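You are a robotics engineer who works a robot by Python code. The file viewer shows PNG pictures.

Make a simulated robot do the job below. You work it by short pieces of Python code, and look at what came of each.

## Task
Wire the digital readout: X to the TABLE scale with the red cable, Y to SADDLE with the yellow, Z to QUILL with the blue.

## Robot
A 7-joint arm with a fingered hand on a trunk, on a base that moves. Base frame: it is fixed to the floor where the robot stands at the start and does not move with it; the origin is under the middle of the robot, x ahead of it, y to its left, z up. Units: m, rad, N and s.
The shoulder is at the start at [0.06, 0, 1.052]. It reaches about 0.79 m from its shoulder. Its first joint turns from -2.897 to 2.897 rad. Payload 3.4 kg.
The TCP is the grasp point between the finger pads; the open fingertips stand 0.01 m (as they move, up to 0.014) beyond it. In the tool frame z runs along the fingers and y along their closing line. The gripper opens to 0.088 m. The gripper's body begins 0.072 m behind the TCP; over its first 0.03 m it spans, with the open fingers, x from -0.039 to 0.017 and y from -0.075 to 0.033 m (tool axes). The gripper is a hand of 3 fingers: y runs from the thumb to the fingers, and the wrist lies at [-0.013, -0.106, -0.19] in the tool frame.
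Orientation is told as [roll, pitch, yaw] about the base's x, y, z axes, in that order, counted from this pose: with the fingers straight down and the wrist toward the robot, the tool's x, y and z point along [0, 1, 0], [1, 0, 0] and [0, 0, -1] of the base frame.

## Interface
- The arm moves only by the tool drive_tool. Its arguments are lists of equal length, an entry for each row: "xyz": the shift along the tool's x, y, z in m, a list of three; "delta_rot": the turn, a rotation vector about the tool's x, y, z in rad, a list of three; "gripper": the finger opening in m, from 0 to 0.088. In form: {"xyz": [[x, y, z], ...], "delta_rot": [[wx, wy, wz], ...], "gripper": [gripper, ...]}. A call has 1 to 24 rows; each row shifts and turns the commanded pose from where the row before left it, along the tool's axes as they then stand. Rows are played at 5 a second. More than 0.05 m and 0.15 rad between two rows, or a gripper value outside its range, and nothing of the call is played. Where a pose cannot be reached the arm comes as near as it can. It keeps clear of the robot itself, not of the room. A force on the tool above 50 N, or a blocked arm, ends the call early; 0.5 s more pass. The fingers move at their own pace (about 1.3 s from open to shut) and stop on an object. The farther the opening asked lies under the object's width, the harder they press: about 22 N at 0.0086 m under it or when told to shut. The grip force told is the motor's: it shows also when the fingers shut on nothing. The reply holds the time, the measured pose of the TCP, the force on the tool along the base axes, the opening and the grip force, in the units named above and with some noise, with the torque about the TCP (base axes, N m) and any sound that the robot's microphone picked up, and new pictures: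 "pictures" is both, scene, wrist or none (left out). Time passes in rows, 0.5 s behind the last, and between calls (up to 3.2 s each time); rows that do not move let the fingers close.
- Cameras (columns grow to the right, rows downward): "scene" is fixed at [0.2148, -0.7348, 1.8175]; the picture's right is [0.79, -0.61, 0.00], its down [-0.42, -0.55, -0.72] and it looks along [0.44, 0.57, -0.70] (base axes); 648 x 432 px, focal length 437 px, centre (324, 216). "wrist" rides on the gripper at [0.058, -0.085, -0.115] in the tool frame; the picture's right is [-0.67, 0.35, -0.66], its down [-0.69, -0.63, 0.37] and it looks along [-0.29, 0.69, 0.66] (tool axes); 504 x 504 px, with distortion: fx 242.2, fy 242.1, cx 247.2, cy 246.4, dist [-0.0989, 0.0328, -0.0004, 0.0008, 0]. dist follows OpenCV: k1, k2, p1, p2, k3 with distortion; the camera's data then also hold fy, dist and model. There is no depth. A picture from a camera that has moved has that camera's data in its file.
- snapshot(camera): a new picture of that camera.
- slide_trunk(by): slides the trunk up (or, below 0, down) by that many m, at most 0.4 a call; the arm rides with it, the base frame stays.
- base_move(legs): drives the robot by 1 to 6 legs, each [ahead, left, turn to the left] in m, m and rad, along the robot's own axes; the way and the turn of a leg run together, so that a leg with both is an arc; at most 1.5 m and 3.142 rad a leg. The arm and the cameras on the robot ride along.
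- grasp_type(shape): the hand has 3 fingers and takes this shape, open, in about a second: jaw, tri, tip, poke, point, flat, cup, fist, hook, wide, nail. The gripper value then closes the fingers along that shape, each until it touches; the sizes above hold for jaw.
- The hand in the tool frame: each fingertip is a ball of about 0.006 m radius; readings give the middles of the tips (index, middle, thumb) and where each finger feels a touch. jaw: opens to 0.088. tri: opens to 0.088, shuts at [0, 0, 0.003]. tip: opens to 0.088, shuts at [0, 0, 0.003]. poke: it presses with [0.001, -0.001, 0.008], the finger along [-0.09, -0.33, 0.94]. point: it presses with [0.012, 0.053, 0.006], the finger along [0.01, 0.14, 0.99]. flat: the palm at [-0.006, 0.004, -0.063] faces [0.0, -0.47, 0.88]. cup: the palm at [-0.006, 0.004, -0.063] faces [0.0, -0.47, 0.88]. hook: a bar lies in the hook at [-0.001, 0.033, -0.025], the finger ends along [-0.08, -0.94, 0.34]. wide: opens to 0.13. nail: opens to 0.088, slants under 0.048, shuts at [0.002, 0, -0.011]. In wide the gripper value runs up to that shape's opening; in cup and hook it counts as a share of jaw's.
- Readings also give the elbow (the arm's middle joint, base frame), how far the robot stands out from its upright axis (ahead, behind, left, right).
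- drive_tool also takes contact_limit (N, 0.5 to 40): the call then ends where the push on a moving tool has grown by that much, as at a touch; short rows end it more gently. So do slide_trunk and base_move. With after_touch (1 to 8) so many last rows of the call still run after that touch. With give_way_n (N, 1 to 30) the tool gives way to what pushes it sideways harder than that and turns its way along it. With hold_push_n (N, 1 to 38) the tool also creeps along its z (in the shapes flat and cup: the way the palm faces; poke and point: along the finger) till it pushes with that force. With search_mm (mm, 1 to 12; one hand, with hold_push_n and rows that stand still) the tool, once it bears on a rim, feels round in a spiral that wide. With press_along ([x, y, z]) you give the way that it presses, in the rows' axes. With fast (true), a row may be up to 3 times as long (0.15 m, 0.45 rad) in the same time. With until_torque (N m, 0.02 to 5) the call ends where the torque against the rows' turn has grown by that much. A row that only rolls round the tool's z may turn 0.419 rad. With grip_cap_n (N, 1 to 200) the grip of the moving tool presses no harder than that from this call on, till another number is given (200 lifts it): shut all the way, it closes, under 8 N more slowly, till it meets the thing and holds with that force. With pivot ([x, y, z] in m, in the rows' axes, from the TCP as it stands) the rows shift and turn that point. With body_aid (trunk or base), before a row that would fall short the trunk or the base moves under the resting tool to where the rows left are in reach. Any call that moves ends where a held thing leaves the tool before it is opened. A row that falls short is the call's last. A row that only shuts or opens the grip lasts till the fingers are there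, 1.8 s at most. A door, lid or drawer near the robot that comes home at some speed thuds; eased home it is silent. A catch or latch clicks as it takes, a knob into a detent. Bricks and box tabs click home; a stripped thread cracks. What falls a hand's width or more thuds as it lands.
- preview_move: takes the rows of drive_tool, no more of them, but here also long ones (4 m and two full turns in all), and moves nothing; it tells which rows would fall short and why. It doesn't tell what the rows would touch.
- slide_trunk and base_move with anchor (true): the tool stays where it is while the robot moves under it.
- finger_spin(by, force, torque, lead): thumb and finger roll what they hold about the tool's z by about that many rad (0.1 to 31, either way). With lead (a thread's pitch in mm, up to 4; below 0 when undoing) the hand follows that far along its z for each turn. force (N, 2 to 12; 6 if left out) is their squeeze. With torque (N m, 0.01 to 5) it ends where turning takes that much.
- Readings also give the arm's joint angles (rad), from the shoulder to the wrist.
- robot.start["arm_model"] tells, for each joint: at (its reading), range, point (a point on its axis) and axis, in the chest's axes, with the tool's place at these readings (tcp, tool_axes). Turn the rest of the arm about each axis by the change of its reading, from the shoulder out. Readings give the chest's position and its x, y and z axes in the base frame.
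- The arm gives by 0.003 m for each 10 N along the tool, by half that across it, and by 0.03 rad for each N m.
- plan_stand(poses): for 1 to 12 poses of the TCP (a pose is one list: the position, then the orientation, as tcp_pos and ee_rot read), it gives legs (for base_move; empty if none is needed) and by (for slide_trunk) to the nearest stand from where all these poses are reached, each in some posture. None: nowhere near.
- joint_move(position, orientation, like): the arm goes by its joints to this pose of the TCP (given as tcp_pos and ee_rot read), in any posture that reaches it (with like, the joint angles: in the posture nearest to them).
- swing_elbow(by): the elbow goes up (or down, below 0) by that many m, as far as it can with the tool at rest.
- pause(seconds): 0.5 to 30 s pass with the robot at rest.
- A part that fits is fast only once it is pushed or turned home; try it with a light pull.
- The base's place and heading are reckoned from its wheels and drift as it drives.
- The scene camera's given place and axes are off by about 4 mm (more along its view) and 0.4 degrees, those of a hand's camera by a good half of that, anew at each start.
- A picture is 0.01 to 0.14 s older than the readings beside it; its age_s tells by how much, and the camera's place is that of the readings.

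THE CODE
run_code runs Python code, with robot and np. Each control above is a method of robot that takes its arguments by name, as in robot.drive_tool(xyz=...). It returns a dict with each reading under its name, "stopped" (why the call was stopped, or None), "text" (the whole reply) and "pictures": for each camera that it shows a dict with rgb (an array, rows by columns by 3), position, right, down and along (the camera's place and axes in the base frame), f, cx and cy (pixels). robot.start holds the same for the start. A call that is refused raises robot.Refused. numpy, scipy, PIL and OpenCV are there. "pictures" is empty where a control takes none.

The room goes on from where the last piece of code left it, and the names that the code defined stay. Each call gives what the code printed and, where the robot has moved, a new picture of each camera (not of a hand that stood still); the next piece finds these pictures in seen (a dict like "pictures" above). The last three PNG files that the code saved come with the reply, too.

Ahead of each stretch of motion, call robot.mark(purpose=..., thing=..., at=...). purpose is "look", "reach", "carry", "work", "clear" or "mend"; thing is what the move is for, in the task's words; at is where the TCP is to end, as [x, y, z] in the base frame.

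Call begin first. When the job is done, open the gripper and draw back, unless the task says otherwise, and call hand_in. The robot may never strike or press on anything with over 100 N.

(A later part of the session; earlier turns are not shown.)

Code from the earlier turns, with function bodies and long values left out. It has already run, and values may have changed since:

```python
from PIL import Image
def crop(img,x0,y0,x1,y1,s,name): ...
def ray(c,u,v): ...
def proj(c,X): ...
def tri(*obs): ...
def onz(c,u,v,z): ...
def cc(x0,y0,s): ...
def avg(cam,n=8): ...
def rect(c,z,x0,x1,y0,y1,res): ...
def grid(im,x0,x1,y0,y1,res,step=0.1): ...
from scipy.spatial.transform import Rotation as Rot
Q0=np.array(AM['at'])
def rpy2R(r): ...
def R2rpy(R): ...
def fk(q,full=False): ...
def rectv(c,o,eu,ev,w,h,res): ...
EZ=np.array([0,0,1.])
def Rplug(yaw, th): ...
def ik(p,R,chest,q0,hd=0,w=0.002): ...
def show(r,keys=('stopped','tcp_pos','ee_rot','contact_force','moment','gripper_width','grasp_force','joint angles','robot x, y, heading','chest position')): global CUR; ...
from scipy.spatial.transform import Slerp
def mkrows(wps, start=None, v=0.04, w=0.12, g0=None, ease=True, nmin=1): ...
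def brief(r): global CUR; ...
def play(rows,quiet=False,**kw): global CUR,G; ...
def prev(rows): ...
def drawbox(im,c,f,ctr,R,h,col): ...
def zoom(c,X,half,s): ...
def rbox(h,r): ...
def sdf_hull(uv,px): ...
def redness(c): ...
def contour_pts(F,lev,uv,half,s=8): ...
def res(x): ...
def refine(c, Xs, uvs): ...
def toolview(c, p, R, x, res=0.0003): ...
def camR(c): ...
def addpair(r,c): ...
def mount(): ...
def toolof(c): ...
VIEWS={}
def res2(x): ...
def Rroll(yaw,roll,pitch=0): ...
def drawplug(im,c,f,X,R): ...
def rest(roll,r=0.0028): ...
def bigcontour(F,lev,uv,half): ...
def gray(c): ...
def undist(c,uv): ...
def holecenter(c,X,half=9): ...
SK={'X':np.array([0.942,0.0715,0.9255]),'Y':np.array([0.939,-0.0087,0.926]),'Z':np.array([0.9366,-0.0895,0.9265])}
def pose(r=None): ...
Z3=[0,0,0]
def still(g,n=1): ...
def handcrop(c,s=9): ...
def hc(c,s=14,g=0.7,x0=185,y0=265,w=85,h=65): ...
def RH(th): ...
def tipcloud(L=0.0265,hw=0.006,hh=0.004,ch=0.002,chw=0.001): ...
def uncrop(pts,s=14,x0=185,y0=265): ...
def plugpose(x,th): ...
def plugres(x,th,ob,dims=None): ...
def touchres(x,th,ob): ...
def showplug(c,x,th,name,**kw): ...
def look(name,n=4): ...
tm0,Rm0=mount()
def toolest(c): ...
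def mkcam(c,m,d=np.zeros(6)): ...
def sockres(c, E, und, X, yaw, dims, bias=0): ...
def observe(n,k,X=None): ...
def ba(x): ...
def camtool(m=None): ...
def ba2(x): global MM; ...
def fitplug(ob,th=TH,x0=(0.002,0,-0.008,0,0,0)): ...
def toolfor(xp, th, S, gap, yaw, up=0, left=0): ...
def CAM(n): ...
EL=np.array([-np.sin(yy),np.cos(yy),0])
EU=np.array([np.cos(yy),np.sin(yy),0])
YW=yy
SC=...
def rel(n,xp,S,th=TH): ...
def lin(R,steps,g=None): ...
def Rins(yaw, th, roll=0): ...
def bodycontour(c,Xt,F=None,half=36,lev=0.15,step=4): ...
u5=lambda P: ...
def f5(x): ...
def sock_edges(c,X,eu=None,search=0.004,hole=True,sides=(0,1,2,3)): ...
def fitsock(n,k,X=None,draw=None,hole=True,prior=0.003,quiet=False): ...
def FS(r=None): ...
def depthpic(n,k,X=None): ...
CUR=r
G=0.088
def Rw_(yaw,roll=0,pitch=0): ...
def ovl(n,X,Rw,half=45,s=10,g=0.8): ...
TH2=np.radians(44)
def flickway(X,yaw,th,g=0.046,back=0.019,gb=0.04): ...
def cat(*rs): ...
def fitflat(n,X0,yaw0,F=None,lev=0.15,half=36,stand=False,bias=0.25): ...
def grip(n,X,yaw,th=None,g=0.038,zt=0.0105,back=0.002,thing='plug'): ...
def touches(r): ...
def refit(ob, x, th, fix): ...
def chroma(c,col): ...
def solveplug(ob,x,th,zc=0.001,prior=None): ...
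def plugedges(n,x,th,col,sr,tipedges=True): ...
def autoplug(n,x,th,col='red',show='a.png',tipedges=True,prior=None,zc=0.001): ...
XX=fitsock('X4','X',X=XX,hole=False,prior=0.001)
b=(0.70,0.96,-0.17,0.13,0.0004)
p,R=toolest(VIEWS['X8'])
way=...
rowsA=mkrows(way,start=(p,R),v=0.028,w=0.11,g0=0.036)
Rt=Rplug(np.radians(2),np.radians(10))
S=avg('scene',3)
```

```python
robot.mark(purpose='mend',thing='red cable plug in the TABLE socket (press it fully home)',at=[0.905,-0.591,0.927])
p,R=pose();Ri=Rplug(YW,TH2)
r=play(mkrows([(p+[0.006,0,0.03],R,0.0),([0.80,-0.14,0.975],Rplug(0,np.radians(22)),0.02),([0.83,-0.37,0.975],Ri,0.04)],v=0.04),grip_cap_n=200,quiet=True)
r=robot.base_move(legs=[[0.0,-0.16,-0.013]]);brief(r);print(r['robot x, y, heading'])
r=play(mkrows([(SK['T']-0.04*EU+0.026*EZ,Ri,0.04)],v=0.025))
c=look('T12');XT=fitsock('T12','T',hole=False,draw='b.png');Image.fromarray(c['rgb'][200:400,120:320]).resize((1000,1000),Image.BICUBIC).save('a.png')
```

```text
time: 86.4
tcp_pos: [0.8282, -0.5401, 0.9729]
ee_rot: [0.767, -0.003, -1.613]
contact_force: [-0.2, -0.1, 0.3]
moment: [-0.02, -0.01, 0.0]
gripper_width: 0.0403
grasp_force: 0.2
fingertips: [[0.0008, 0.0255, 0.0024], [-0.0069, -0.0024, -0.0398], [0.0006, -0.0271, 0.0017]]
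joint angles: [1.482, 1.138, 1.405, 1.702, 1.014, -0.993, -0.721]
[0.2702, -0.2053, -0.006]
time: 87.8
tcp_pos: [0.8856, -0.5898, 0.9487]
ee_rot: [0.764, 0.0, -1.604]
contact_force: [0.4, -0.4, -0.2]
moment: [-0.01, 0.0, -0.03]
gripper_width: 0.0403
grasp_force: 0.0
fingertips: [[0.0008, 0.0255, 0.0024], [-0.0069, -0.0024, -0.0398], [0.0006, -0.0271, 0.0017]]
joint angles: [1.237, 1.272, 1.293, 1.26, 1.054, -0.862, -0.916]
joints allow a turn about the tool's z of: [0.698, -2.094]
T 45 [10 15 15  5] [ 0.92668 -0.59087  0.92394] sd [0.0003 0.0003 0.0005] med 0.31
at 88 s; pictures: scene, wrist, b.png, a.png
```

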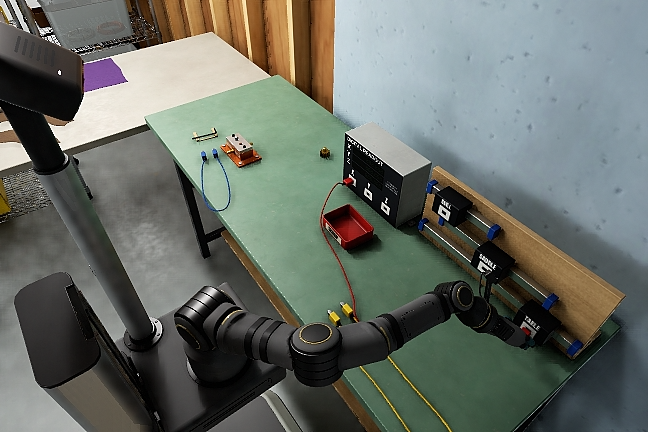

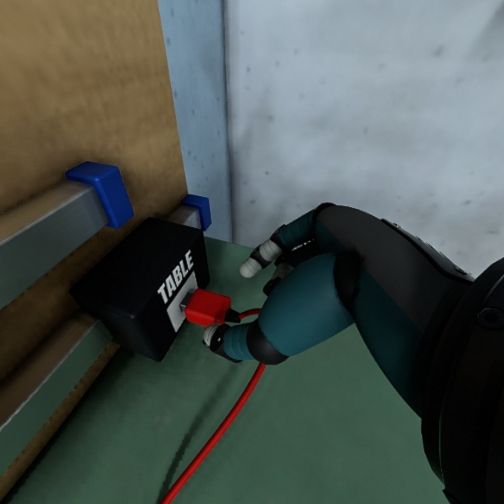

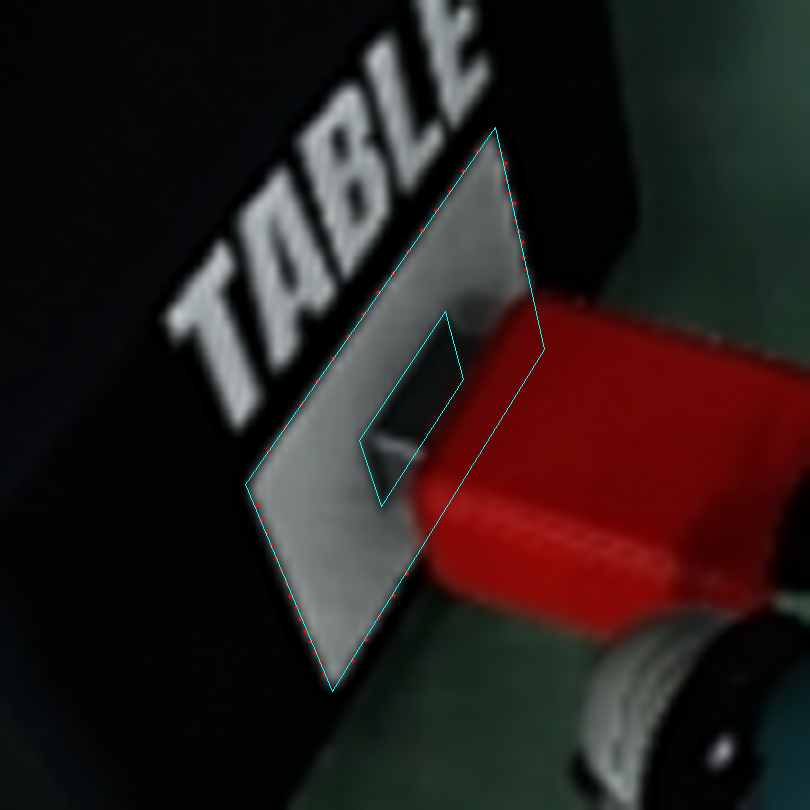

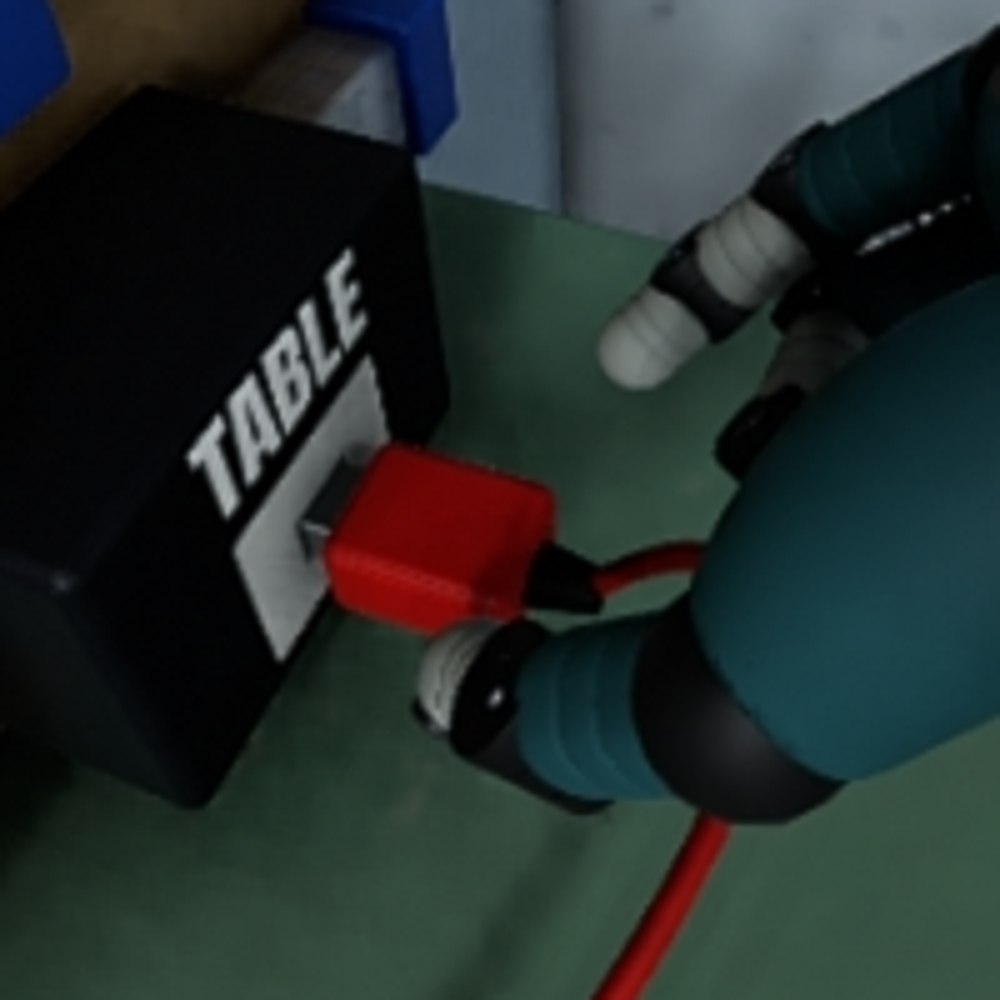

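```python
pg=XT-0.0212*EU+0.003*EZ-0.0006*EL
r=play(mkrows([(pg-0.005*EU+0.008*EZ,Ri,0.036),(pg,Ri,0.034)],start=toolest(VIEWS['T12']),v=0.012),quiet=True)
r=play(still(0.004,2),grip_cap_n=12);print(FS())
c=look('T13');a=depthpic('T13','T',XT)
r=play(lin(Ri,[(0.0015,0,0)]*9),contact_limit=17,grip_cap_n=200);print(FS())
c=look('T14');Image.fromarray(np.hstack([a,depthpic('T14','T',XT)])).save('a.png')
```

```text
time: 90.7
tcp_pos: [0.9063, -0.5907, 0.9281]
ee_rot: [0.767, -0.002, -1.603]
contact_force: [-0.2, -0.9, 0.4]
mean force: [-0.08, -0.3, 0.09]
moment: [-0.01, 0.0, -0.01]
gripper_width: 0.0215
grasp_force: 11.8
fingertips: [[0.0001, 0.0144, 0.0026], [-0.0071, -0.0031, -0.0449], [0.0002, -0.0148, 0.0018]]
touch: [[-0.0003, 0.0105, 0.0014], -, [0.0006, -0.0107, 0.0025]]
joint angles: [1.143, 1.332, 1.255, 1.136, 1.033, -0.833, -0.92]
joints allow a turn about the tool's z of: [0.698, -1.92]
[-0.07002 -0.30248  0.09   ]
T13 tcp rel socket mm [-21.2   0.3   4.5]
STOPPED stopped in row 9: the force on the tool changed by as much as was asked; the commanded pose now lies on the row's line, as far along as the tool got
time: 92.9
tcp_pos: [0.91, -0.5905, 0.9277]
ee_rot: [0.764, 0.006, -1.61]
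contact_force: [-4.6, 0.5, 1.1]
moment: [0.02, -0.02, -0.03]
gripper_width: 0.0193
grasp_force: 22.2
fingertips: [[0.0012, 0.0135, 0.0029], [-0.0071, -0.0019, -0.0495], [-0.0009, -0.014, 0.002]]
touch: [[0.0013, 0.0125, 0.0033], -, [-0.0012, -0.0101, 0.0021]]
joint angles: [1.119, 1.337, 1.25, 1.1, 1.051, -0.834, -0.932]
joints allow a turn about the tool's z of: [0.524, -1.92]
stopped in row 9: the force on the tool changed by as much as was asked; the commanded pose now lies on the row's line, as far along as the tool got
[-4.61403  0.34743  1.1    ]
T14 tcp rel socket mm [-17.7   0.1   4.9]
at 93 s; pictures: scene, wrist, a.png
```

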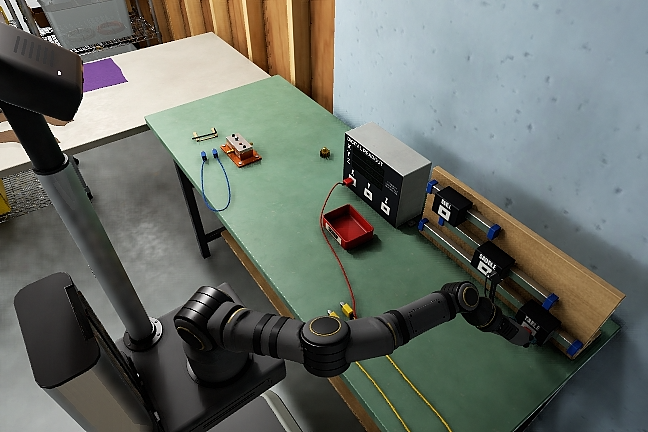

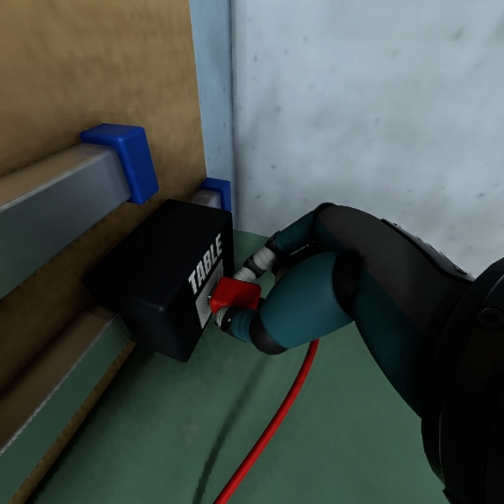

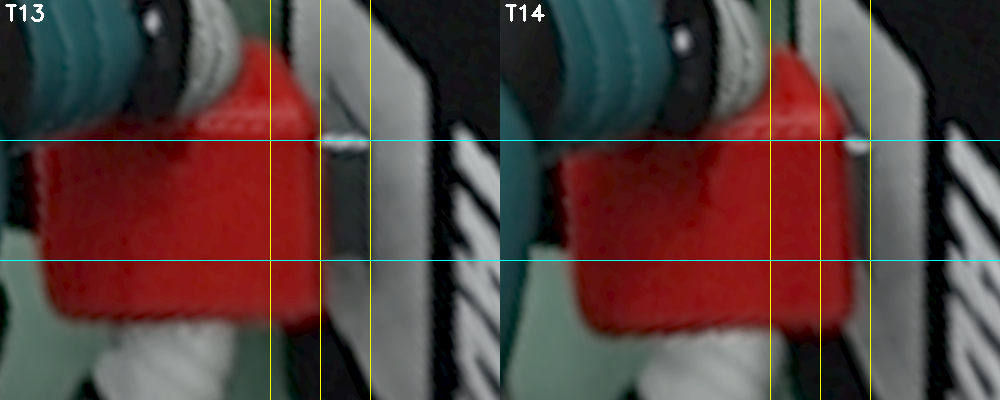

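```python
r=play(lin(Ri,[(0.0025,0.0002,0)]*2+[(0.0015,0.0001,0)]*5),contact_limit=22);print(FS())
c=look('T15');Image.fromarray(depthpic('T15','T',XT)).save('a.png')
S=avg('scene',3);Image.fromarray(S['rgb'][110:240,320:450]).resize((910,910),Image.BICUBIC).save('b.png')
```

```text
time: 94.8
tcp_pos: [0.9142, -0.5907, 0.9283]
ee_rot: [0.767, 0.002, -1.611]
contact_force: [-18.9, 3.1, 3.3]
moment: [0.13, 0.06, -0.08]
gripper_width: 0.0191
grasp_force: 21.8
fingertips: [[0.0012, 0.0135, 0.0029], [-0.0071, -0.0019, -0.0495], [-0.0045, -0.0126, 0.0016]]
touch: [[0.0016, 0.0116, 0.0033], -, [-0.0035, -0.0092, 0.0013]]
joint angles: [1.08, 1.351, 1.246, 1.042, 1.063, -0.827, -0.956]
joints allow a turn about the tool's z of: [0.524, -1.745]
heard: snap
[-18.99227   2.47256   3.3    ]
T15 tcp rel socket mm [-11.3  -0.4   5.6]
at 95 s; pictures: scene, wrist, a.png, b.png
```

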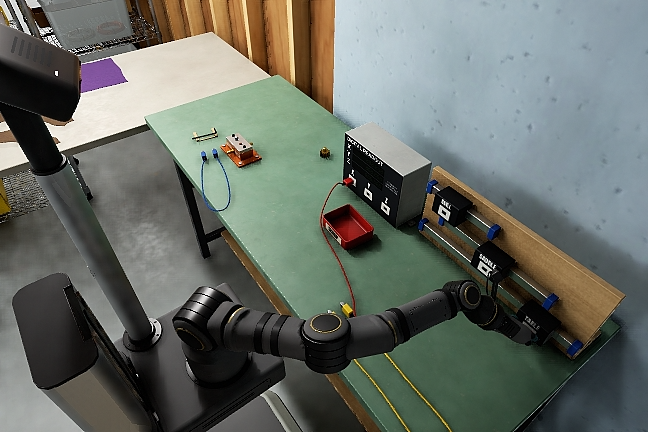

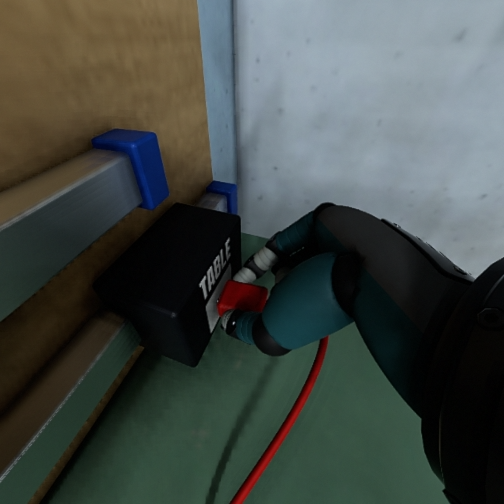

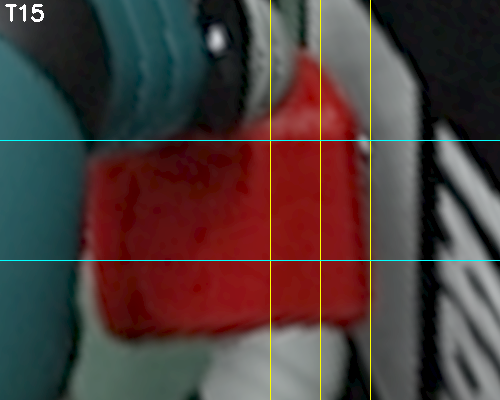

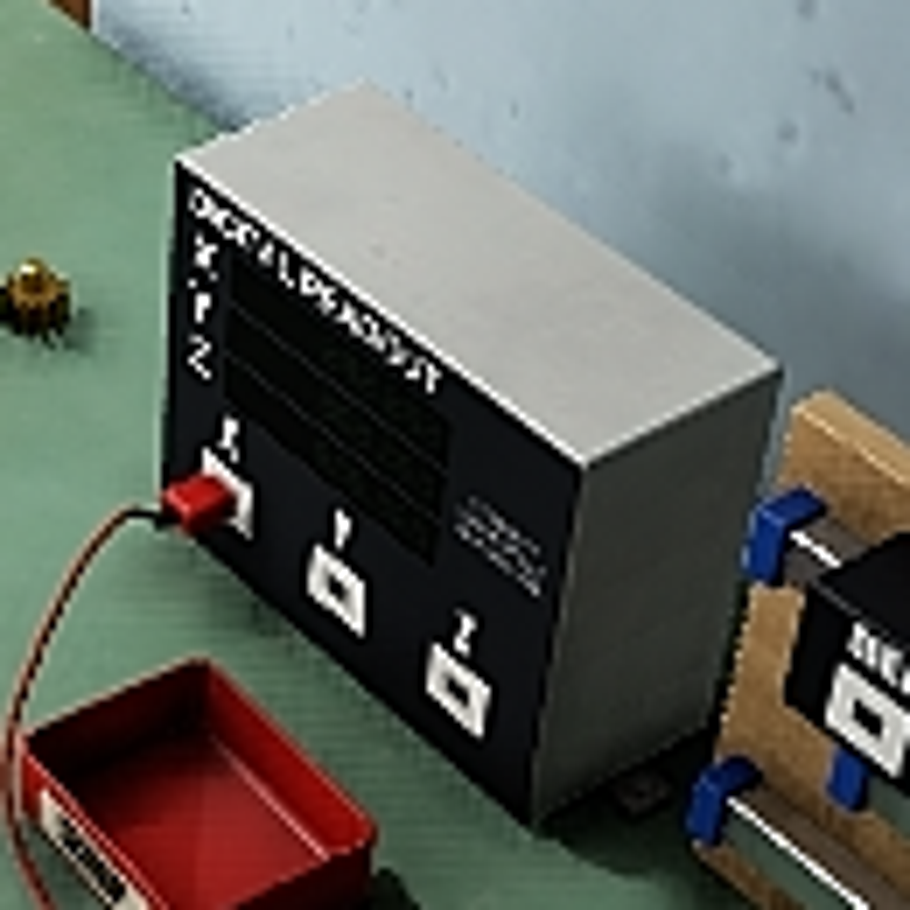

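```python
robot.mark(purpose='work',thing='red cable plug in the TABLE socket (light pull)',at=[0.909,-0.591,0.927])
r=play(lin(Ri,[(-0.0042,-0.0002,0)]*3+[(0,0,0)]*2));print(FS())
c=look('T16');Image.fromarray(depthpic('T16','T',XT)).save('a.png')
S=avg('scene',3)
b=(0.5,0.95,-0.7,-0.15,0.0006);Image.fromarray(grid(rect({**SC,'rgb':S['rgb']},0.884,*b),*b,step=0.05)).save('b.png')
```

```text
time: 95.9
tcp_pos: [0.9111, -0.5893, 0.9285]
ee_rot: [0.772, -0.002, -1.605]
contact_force: [2.1, -0.8, 2.8]
mean force: [0.47, -2.27, 2.31]
moment: [0.02, -0.02, -0.05]
gripper_width: 0.0196
grasp_force: 21.9
fingertips: [[0.0023, 0.0132, 0.0027], [-0.0071, -0.0019, -0.0495], [-0.0005, -0.0142, 0.0021]]
touch: [[0.0025, 0.0122, 0.0028], -, [-0.0004, -0.0099, 0.0028]]
joint angles: [1.119, 1.333, 1.241, 1.107, 1.042, -0.82, -0.918]
joints allow a turn about the tool's z of: [0.524, -1.92]
[ 0.5449  -2.25319  2.31   ]
T16 tcp rel socket mm [-15.2   0.9   4.5]
at 96 s; pictures: scene, wrist, a.png, b.png
```

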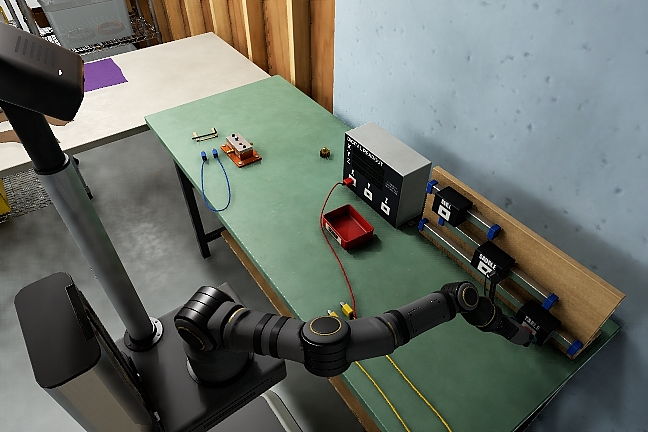

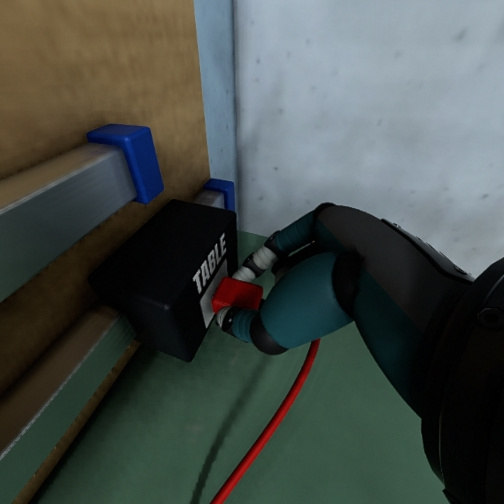

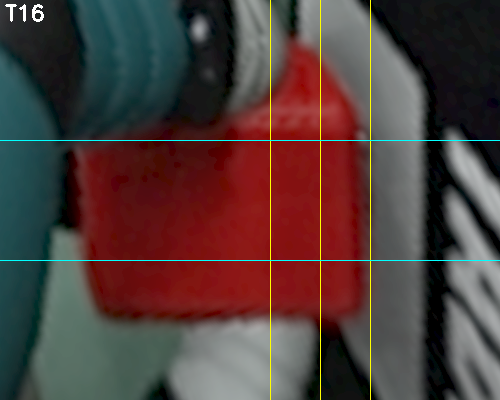

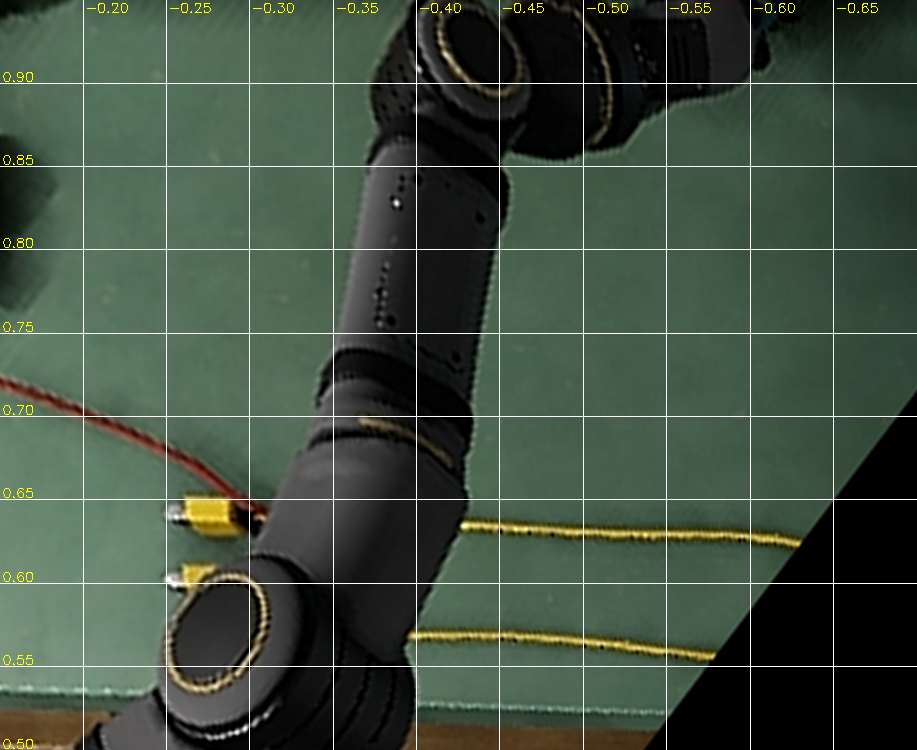

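```python
r=play(lin(Ri,[(-0.0025,-0.0005,0.0005),(0,0,0),(0,0,0)]));print(FS())
c=look('T17');Image.fromarray(depthpic('T17','T',XT)).save('a.png')
def Redge(yaw,th): return Rot.from_rotvec(np.pi/2*np.array([np.cos(yaw),np.sin(yaw),0])).as_matrix()@Rplug(yaw,th)
print(Redge(0,0.8))
SK['S']=np.array([0.9301,-0.4405,0.9935])
q=np.array(CUR['joint angles'])
for t in (44,52):
  for cy in (-0.205,-0.3):
    ch=np.array([0.27,cy,1.05]);print(t,cy)
    q1,e=ik([0.636,-0.282,0.893],Rplug(1.55,np.radians(t)),ch,q);print('  pick',q1.round(2),round(e,4),(fk(q1,True)[2]+ch)[3].round(2))
    q1,e=ik([0.636,-0.282,0.893],Rplug(1.55,np.radians(t)),ch,Q0);print('  pick',q1.round(2),round(e,4),(fk(q1,True)[2]+ch)[3].round(2))
    q2,e=ik(SK['S']-0.002*EU,Redge(YW,np.radians(t)),ch,q1);print('  sad ',q2.round(2),round(e,4),(fk(q2,True)[2]+ch)[3].round(2))
```

```text
time: 96.5
tcp_pos: [0.9103, -0.5903, 0.9278]
ee_rot: [0.773, 0.001, -1.602]
contact_force: [7.2, -2.8, 1.9]
mean force: [6.47, -2.83, 1.69]
moment: [-0.03, 0.0, -0.04]
gripper_width: 0.0194
grasp_force: 22.1
fingertips: [[0.0015, 0.0147, 0.0031], [-0.0071, -0.0019, -0.0495], [-0.0013, -0.0132, 0.0017]]
touch: [[0.0023, 0.0118, 0.003], -, [-0.0013, -0.0099, 0.002]]
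joint angles: [1.127, 1.33, 1.241, 1.121, 1.038, -0.819, -0.911]
joints allow a turn about the tool's z of: [0.524, -1.92]
[ 6.56015 -2.61424  1.69   ]
T17 tcp rel socket mm [-16.1   1.1   3.9]
[[ 0.69671  0.       0.71736]
 [-0.71736 -0.       0.69671]
 [ 0.      -1.      -0.     ]]
44 -0.205
  pick [ 2.17  2.    1.57  2.33  1.82 -1.08 -2.81] 0.0001 [ 0.23 -0.42  0.94]
  pick [ 0.8   0.35 -0.03  2.33  1.29  1.03 -1.58] 0.0001 [ 0.41 -0.29  1.28]
  sad  [ 0.63  1.33 -0.23  0.3   1.15  1.45  1.59] 0.0027 [ 0.54 -0.37  1.08]
44 -0.3
  pick [ 2.03  1.82  1.47  2.52  1.67 -0.8  -2.5 ] 0.0091 [ 0.25 -0.54  0.98]
  pick [ 0.55  0.24 -0.01  2.52  1.54  0.91 -1.63] 0.0091 [ 0.41 -0.35  1.29]
  sad  [ 0.36  0.9  -0.3   1.08  1.25  1.22  1.34] 0.0002 [ 0.54 -0.39  1.19]
52 -0.205
  pick [ 2.19  2.01  1.52  2.27  1.95 -1.05 -2.88] 0.0001 [ 0.22 -0.42  0.94]
  pick [ 0.87  0.45  0.    2.27  1.27  1.14 -1.54] 0.0001 [ 0.42 -0.32  1.27]
  sad  [ 0.56  1.06 -0.24  0.8   1.18  1.25  1.47] 0.0002 [ 0.53 -0.34  1.15]
52 -0.3
  pick [ 2.13  1.91  1.39  2.52  1.72 -0.79 -2.58] 0.0009 [ 0.23 -0.52  0.96]
  pick [ 0.6   0.32 -0.01  2.52  1.57  1.03 -1.66] 0.0009 [ 0.43 -0.37  1.29]
  sad  [ 0.31  0.8  -0.3   1.27  1.3   1.07  1.34] 0.0002 [ 0.53 -0.37  1.21]
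at 97 s; pictures: scene, wrist, a.png
```

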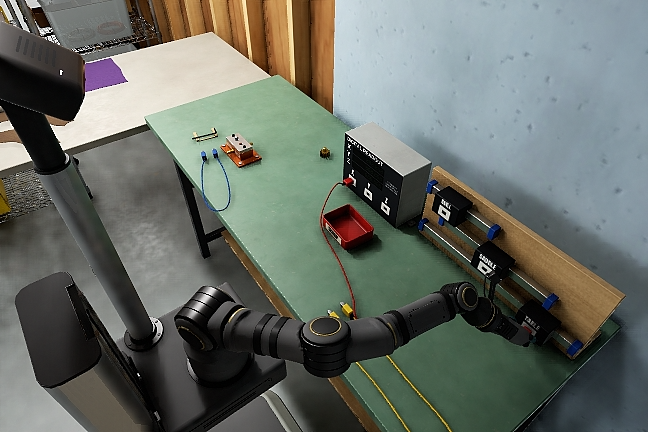

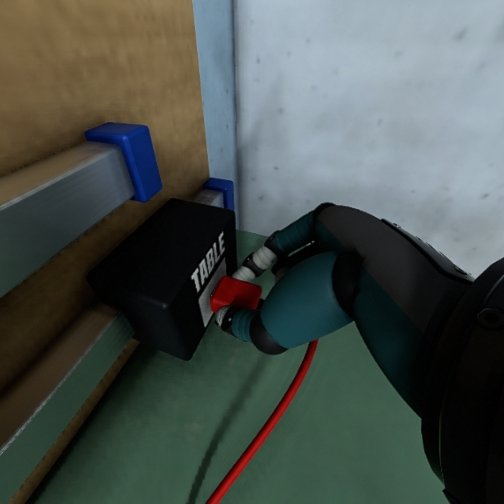

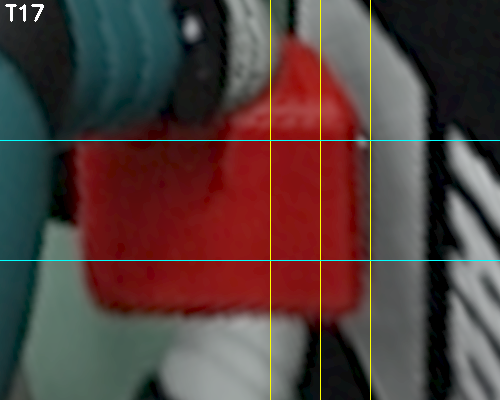

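```python
robot.mark(purpose='clear',thing='red cable plug in the TABLE socket',at=[0.85,-0.57,0.99])
r=play(dict(xyz=[(Ri.T@(0.003*EU)).tolist(),Z3],delta_rot=[Z3]*2,gripper=[G,0.036]),quiet=True)
p,R=pose()
r=play(mkrows([(p-0.012*EU+0.02*EZ,R,0.036),([0.83,-0.55,1.0],Rplug(0.1,np.radians(48)),0.034)],v=0.03))
c=look('T18');Image.fromarray(depthpic('T18','T',XT)).save('a.png')
TH3=np.radians(50)
ch=np.array(CUR['chest position']);q=np.array(CUR['joint angles'])
pY=np.array([0.638,-0.33,0.965]);RY=Rplug(1.55,TH3)
q1,e=ik(pY,RY,ch,np.array([0.87,0.4,0,2.2,1.2,1.1,-1.4]));print(q1.round(2),e)
for t in np.linspace(0,1,9):
    pp,RR,pts=fk(q+t*(q1-q),True);print((pp+ch).round(3),'cam',(pp+ch+RR@tm0).round(2),'wrist',(pts[5]+ch).round(2))
```

```text
time: 99.3
tcp_pos: [0.8312, -0.55, 1.0009]
ee_rot: [0.836, 0.002, -1.472]
contact_force: [-0.1, -0.2, 0.7]
moment: [0.05, -0.01, -0.01]
gripper_width: 0.0336
grasp_force: 0.0
fingertips: [[0.0003, 0.0229, 0.003], [-0.0067, -0.0027, -0.0403], [-0.0004, -0.0246, 0.0023]]
joint angles: [1.567, 1.107, 1.422, 1.681, 1.089, -0.773, -0.853]
joints allow a turn about the tool's z of: [1.571, -2.618]
T18 tcp rel socket mm [-97.1  37.9  76.5]
[ 0.91  0.3  -0.04  2.12  1.1   1.28 -1.28] 7.237793464948685e-06
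[ 0.833 -0.548  1.   ] cam [ 0.78 -0.47  1.12] wrist [ 0.67 -0.46  1.12]
[ 0.85  -0.494  0.958] cam [ 0.78 -0.42  1.08] wrist [ 0.68 -0.44  1.08]
[ 0.844 -0.448  0.92 ] cam [ 0.77 -0.39  1.04] wrist [ 0.67 -0.43  1.05]
[ 0.822 -0.412  0.891] cam [ 0.74 -0.37  1.02] wrist [ 0.66 -0.43  1.03]
[ 0.789 -0.387  0.876] cam [ 0.71 -0.36  1.01] wrist [ 0.64 -0.44  1.03]
[ 0.75  -0.369  0.876] cam [ 0.67 -0.36  1.01] wrist [ 0.62 -0.45  1.03]
[ 0.711 -0.355  0.893] cam [ 0.63 -0.37  1.02] wrist [ 0.59 -0.46  1.04]
[ 0.674 -0.343  0.923] cam [ 0.59 -0.37  1.05] wrist [ 0.56 -0.47  1.06]
[ 0.638 -0.33   0.965] cam [ 0.55 -0.38  1.08] wrist [ 0.53 -0.48  1.08]
at 99 s; pictures: scene, wrist, a.png
```

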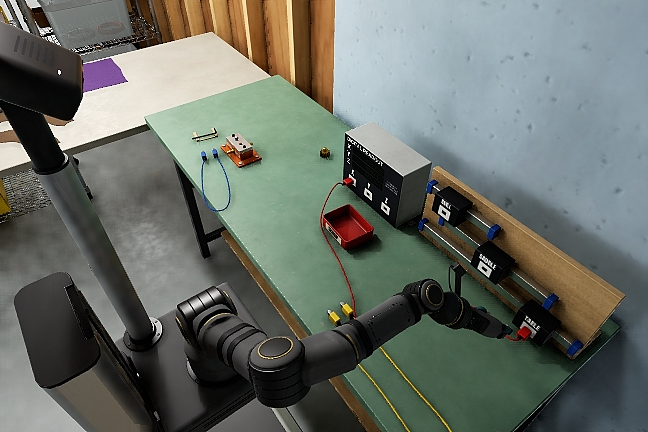

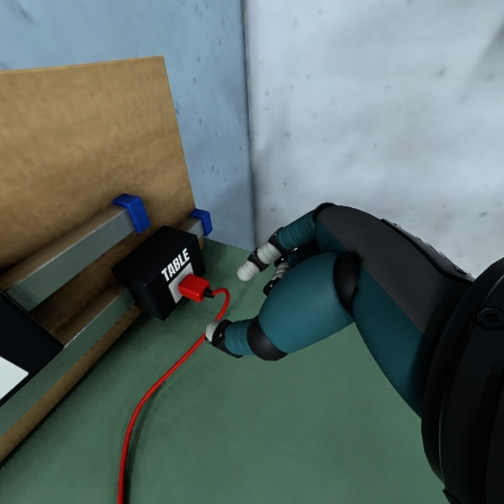

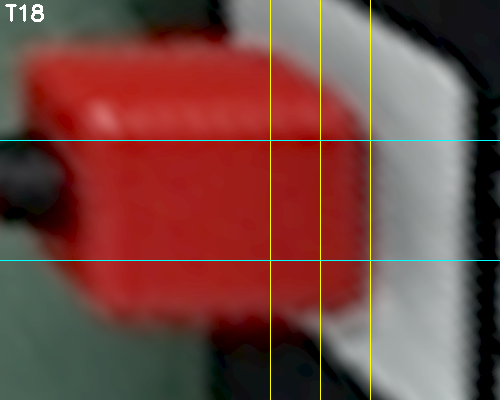

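```python
robot.mark(purpose='reach',thing='yellow cable plug',at=[0.638,-0.283,0.893])
r=robot.swing_elbow(by=0.2);brief(r);print(r['elbow'])
rows=mkrows([([0.72,-0.42,0.99],Rplug(np.radians(50),TH3),0.032),([0.628,-0.30,0.935],RY,0.030)],v=0.04,w=0.13)
prev(rows)
```

```text
time: 101.5
tcp_pos: [0.8308, -0.5499, 1.0011]
ee_rot: [0.834, 0.002, -1.472]
contact_force: [0.0, -0.2, 0.5]
moment: [-0.04, 0.03, -0.01]
gripper_width: 0.0336
grasp_force: 0.1
fingertips: [[0.0003, 0.0229, 0.003], [-0.0067, -0.0027, -0.0403], [-0.0004, -0.0246, 0.0023]]
joint angles: [0.785, 0.483, 0.183, 1.681, 1.339, -0.103, -0.302]
out of reach, approached as far as the arm can: row 1
[0.4394, -0.3056, 1.2617]
12 rows
every row is in reach
fingertips at the last pose, as now bent (base frame): [[0.651, -0.3, 0.932], [0.624, -0.337, 0.954], [0.604, -0.299, 0.932]]
at 101 s; pictures: scene, wrist
```

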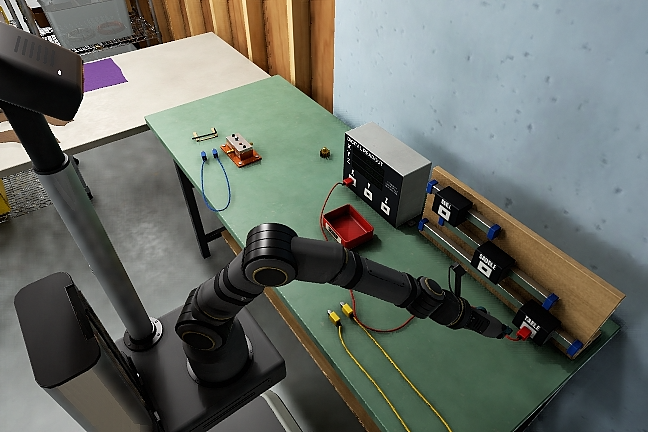

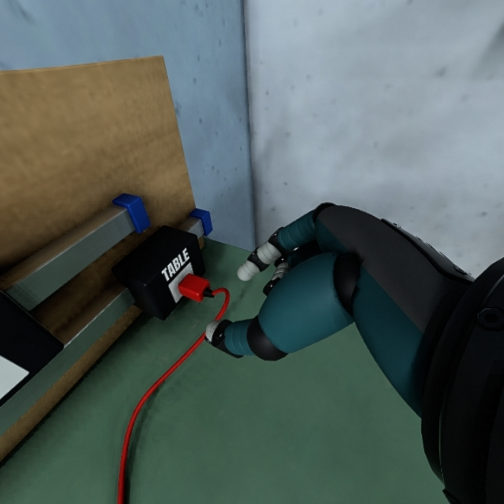

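```python
rows=mkrows([([0.72,-0.42,0.99],Rplug(np.radians(50),TH3),0.032),([0.635,-0.307,0.928],RY,0.030)],v=0.04,w=0.13)
r=play(rows)
c=look('Y1');Image.fromarray(c['rgb'][220:500,110:390]).resize((1120,1120),Image.BICUBIC).save('a.png')
S=avg('scene',3);Image.fromarray(S['rgb'][280:380,310:410]).resize((900,900),Image.BICUBIC).save('b.png')
```

```text
time: 104.4
tcp_pos: [0.6345, -0.3088, 0.9275]
ee_rot: [0.872, -0.009, -0.022]
contact_force: [0.5, -0.6, -0.6]
moment: [0.01, -0.01, 0.0]
gripper_width: 0.0305
grasp_force: 0.1
fingertips: [[-0.0004, 0.0218, 0.0025], [-0.0067, -0.0027, -0.0403], [0.0009, -0.0223, 0.0023]]
joint angles: [2.086, 1.042, 1.342, 2.204, 0.047, 0.696, -0.592]
joints allow a turn about the tool's z of: [3.665, -2.793]
at 104 s; pictures: scene, wrist, a.png, b.png
```

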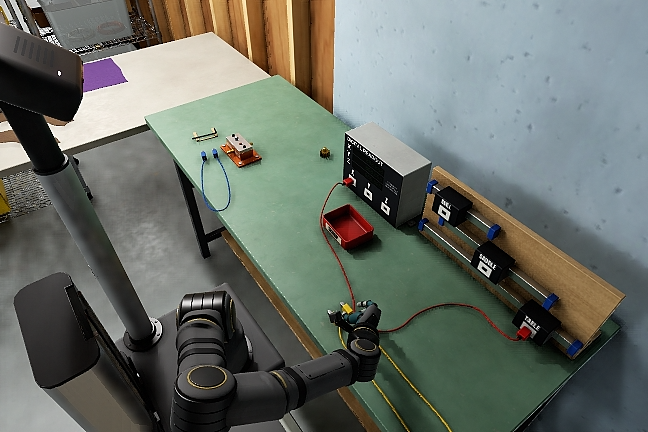

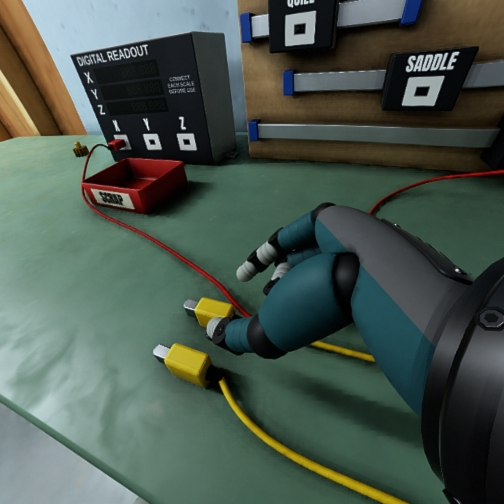

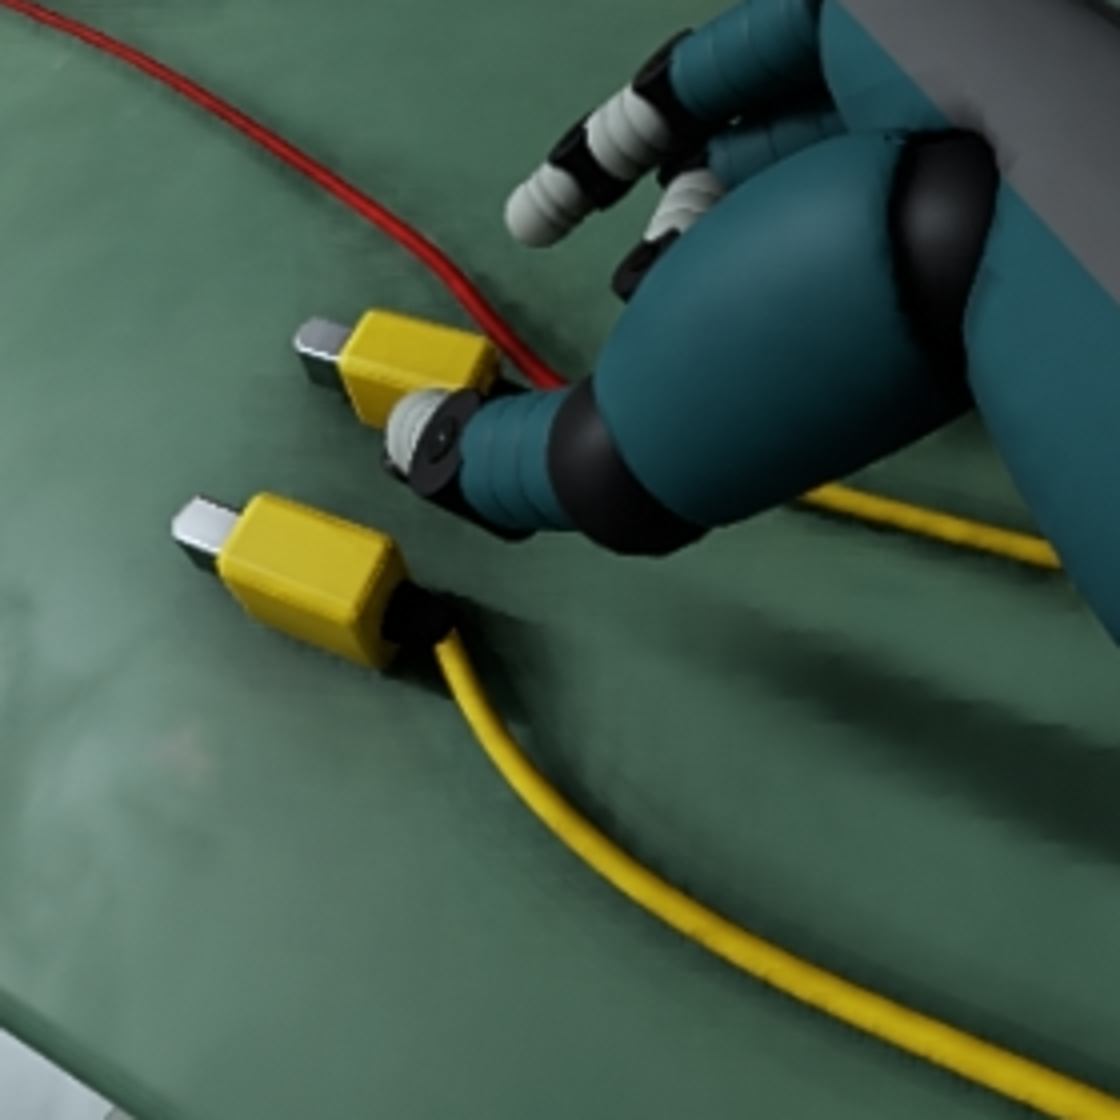

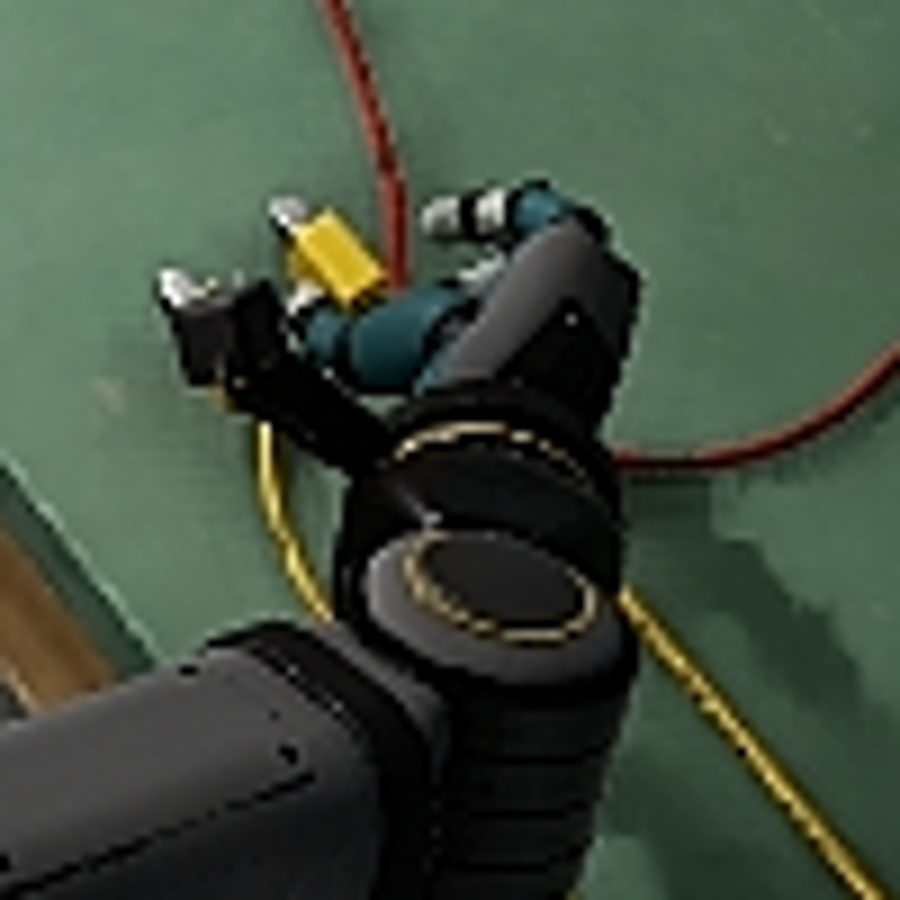

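```python
def yel(c):
    a=c['rgb'].astype(float);return (a[...,0]-a[...,2])/(a[...,0]+a[...,2]+15)
c=VIEWS['Y1']
Xy1,yy1=fitflat('Y1',np.array([0.638,-0.282,0.891]),1.55,F=yel(c),lev=0.25,half=28,stand=True)
Xy2,yy2=fitflat('Y1',np.array([0.598,-0.281,0.891]),1.55,F=yel(c),lev=0.25,half=32,stand=True)
Image.fromarray(np.hstack([ovl('Y1',Xy1,Rw_(yy1,np.pi/2),40,8),ovl('Y1',Xy2,Rw_(yy2,np.pi/2),40,8)])).save('a.png')
print(fitsock('Y1','S')-SK['S'])
cm=CAM('Y1');print([onz(cm,110+u/4,220+v/4,0.882).round(3) for u,v in ((300,165),(420,250),(480,315),(550,380))])
Rg=Rplug(yy1,TH3);pS_,RS_=SK['S']-0.002*EU,Redge(YW,TH3)
mid=Slerp([0,1],Rot.from_matrix([Rg,RS_]))
prev(mkrows([(Xy1+[0,0,0.002],Rg),(Xy1+[0.005,0,0.05],Rg),([0.75,-0.38,0.99],mid(0.55).as_matrix()),(pS_-0.05*EU,RS_),(pS_,RS_)]))
```

```text
plug [ 0.64581 -0.28017] 132.3 inliers 0.16
plug [ 0.59979 -0.28339] 88.3 inliers 0.61
S 80 [15 15 15 15  5  5  5  5] [ 0.92884 -0.44108  0.99326] sd [0.0008 0.0002 0.0001] med 0.32
[-0.00126 -0.00058 -0.00024]
[array([ 0.695, -0.223,  0.882]), array([ 0.676, -0.265,  0.882]), array([ 0.663, -0.285,  0.882]), array([ 0.652, -0.305,  0.882])]
31 rows
every row is in reach
fingertips at the last pose, as now bent (base frame): [[0.931, -0.439, 0.97], [0.893, -0.46, 0.995], [0.931, -0.438, 1.014]]
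at 104 s; pictures: scene, wrist, a.png
```

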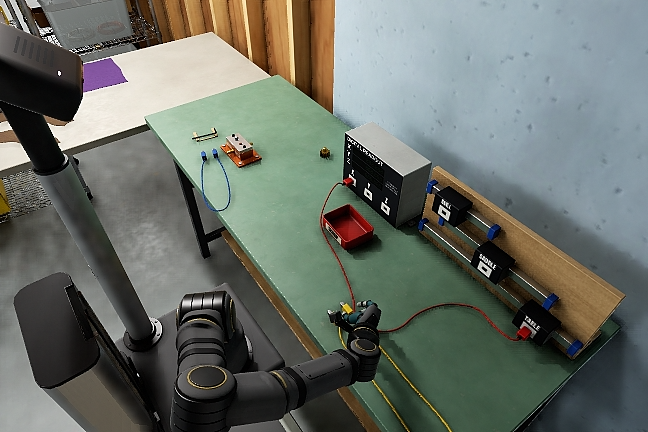

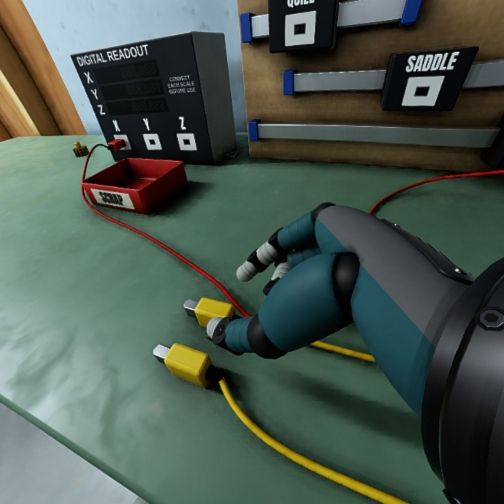

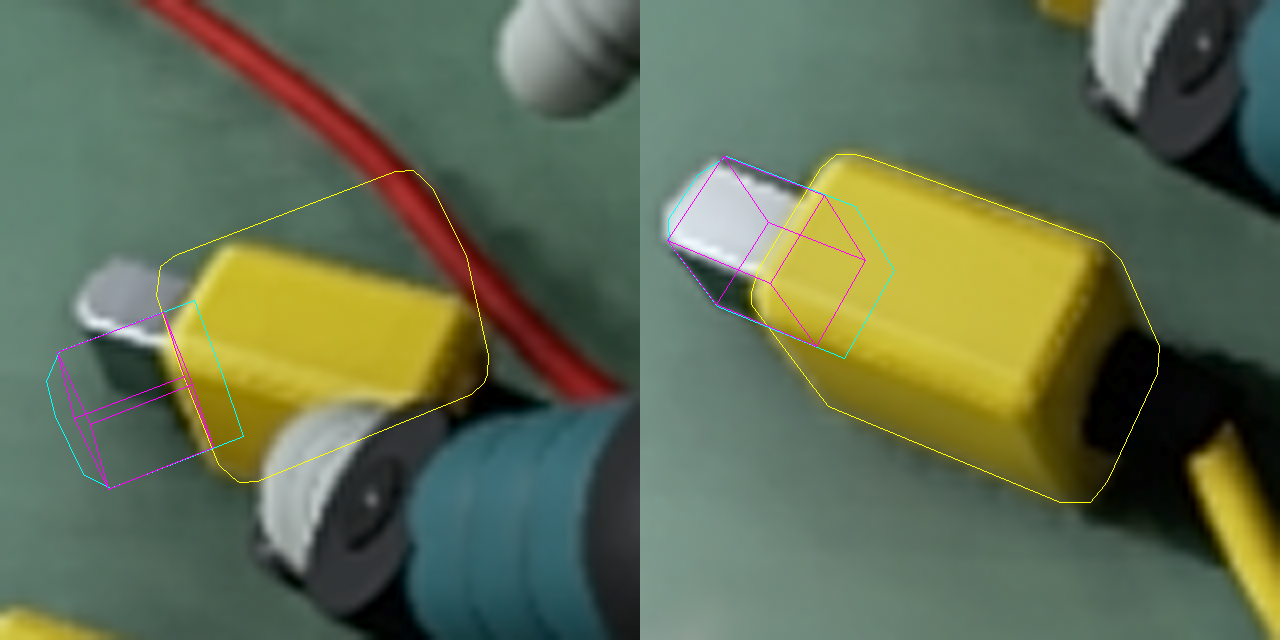

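```python
def yel(c):
    a=c['rgb'].astype(float);m=np.minimum(a[...,0],a[...,1]);return (m-a[...,2])/(m+a[...,2]+15)
c=VIEWS['Y1']
Xy1,yy1=fitflat('Y1',np.array([0.6398,-0.284,0.891]),1.54,F=yel(c),lev=0.28,half=28,stand=True)
Image.fromarray(ovl('Y1',Xy1,Rw_(yy1,np.pi/2),40,10)).save('a.png')
```

```text
plug [ 0.6398  -0.28371] 90.0 inliers 0.46
at 104 s; pictures: a.png
```

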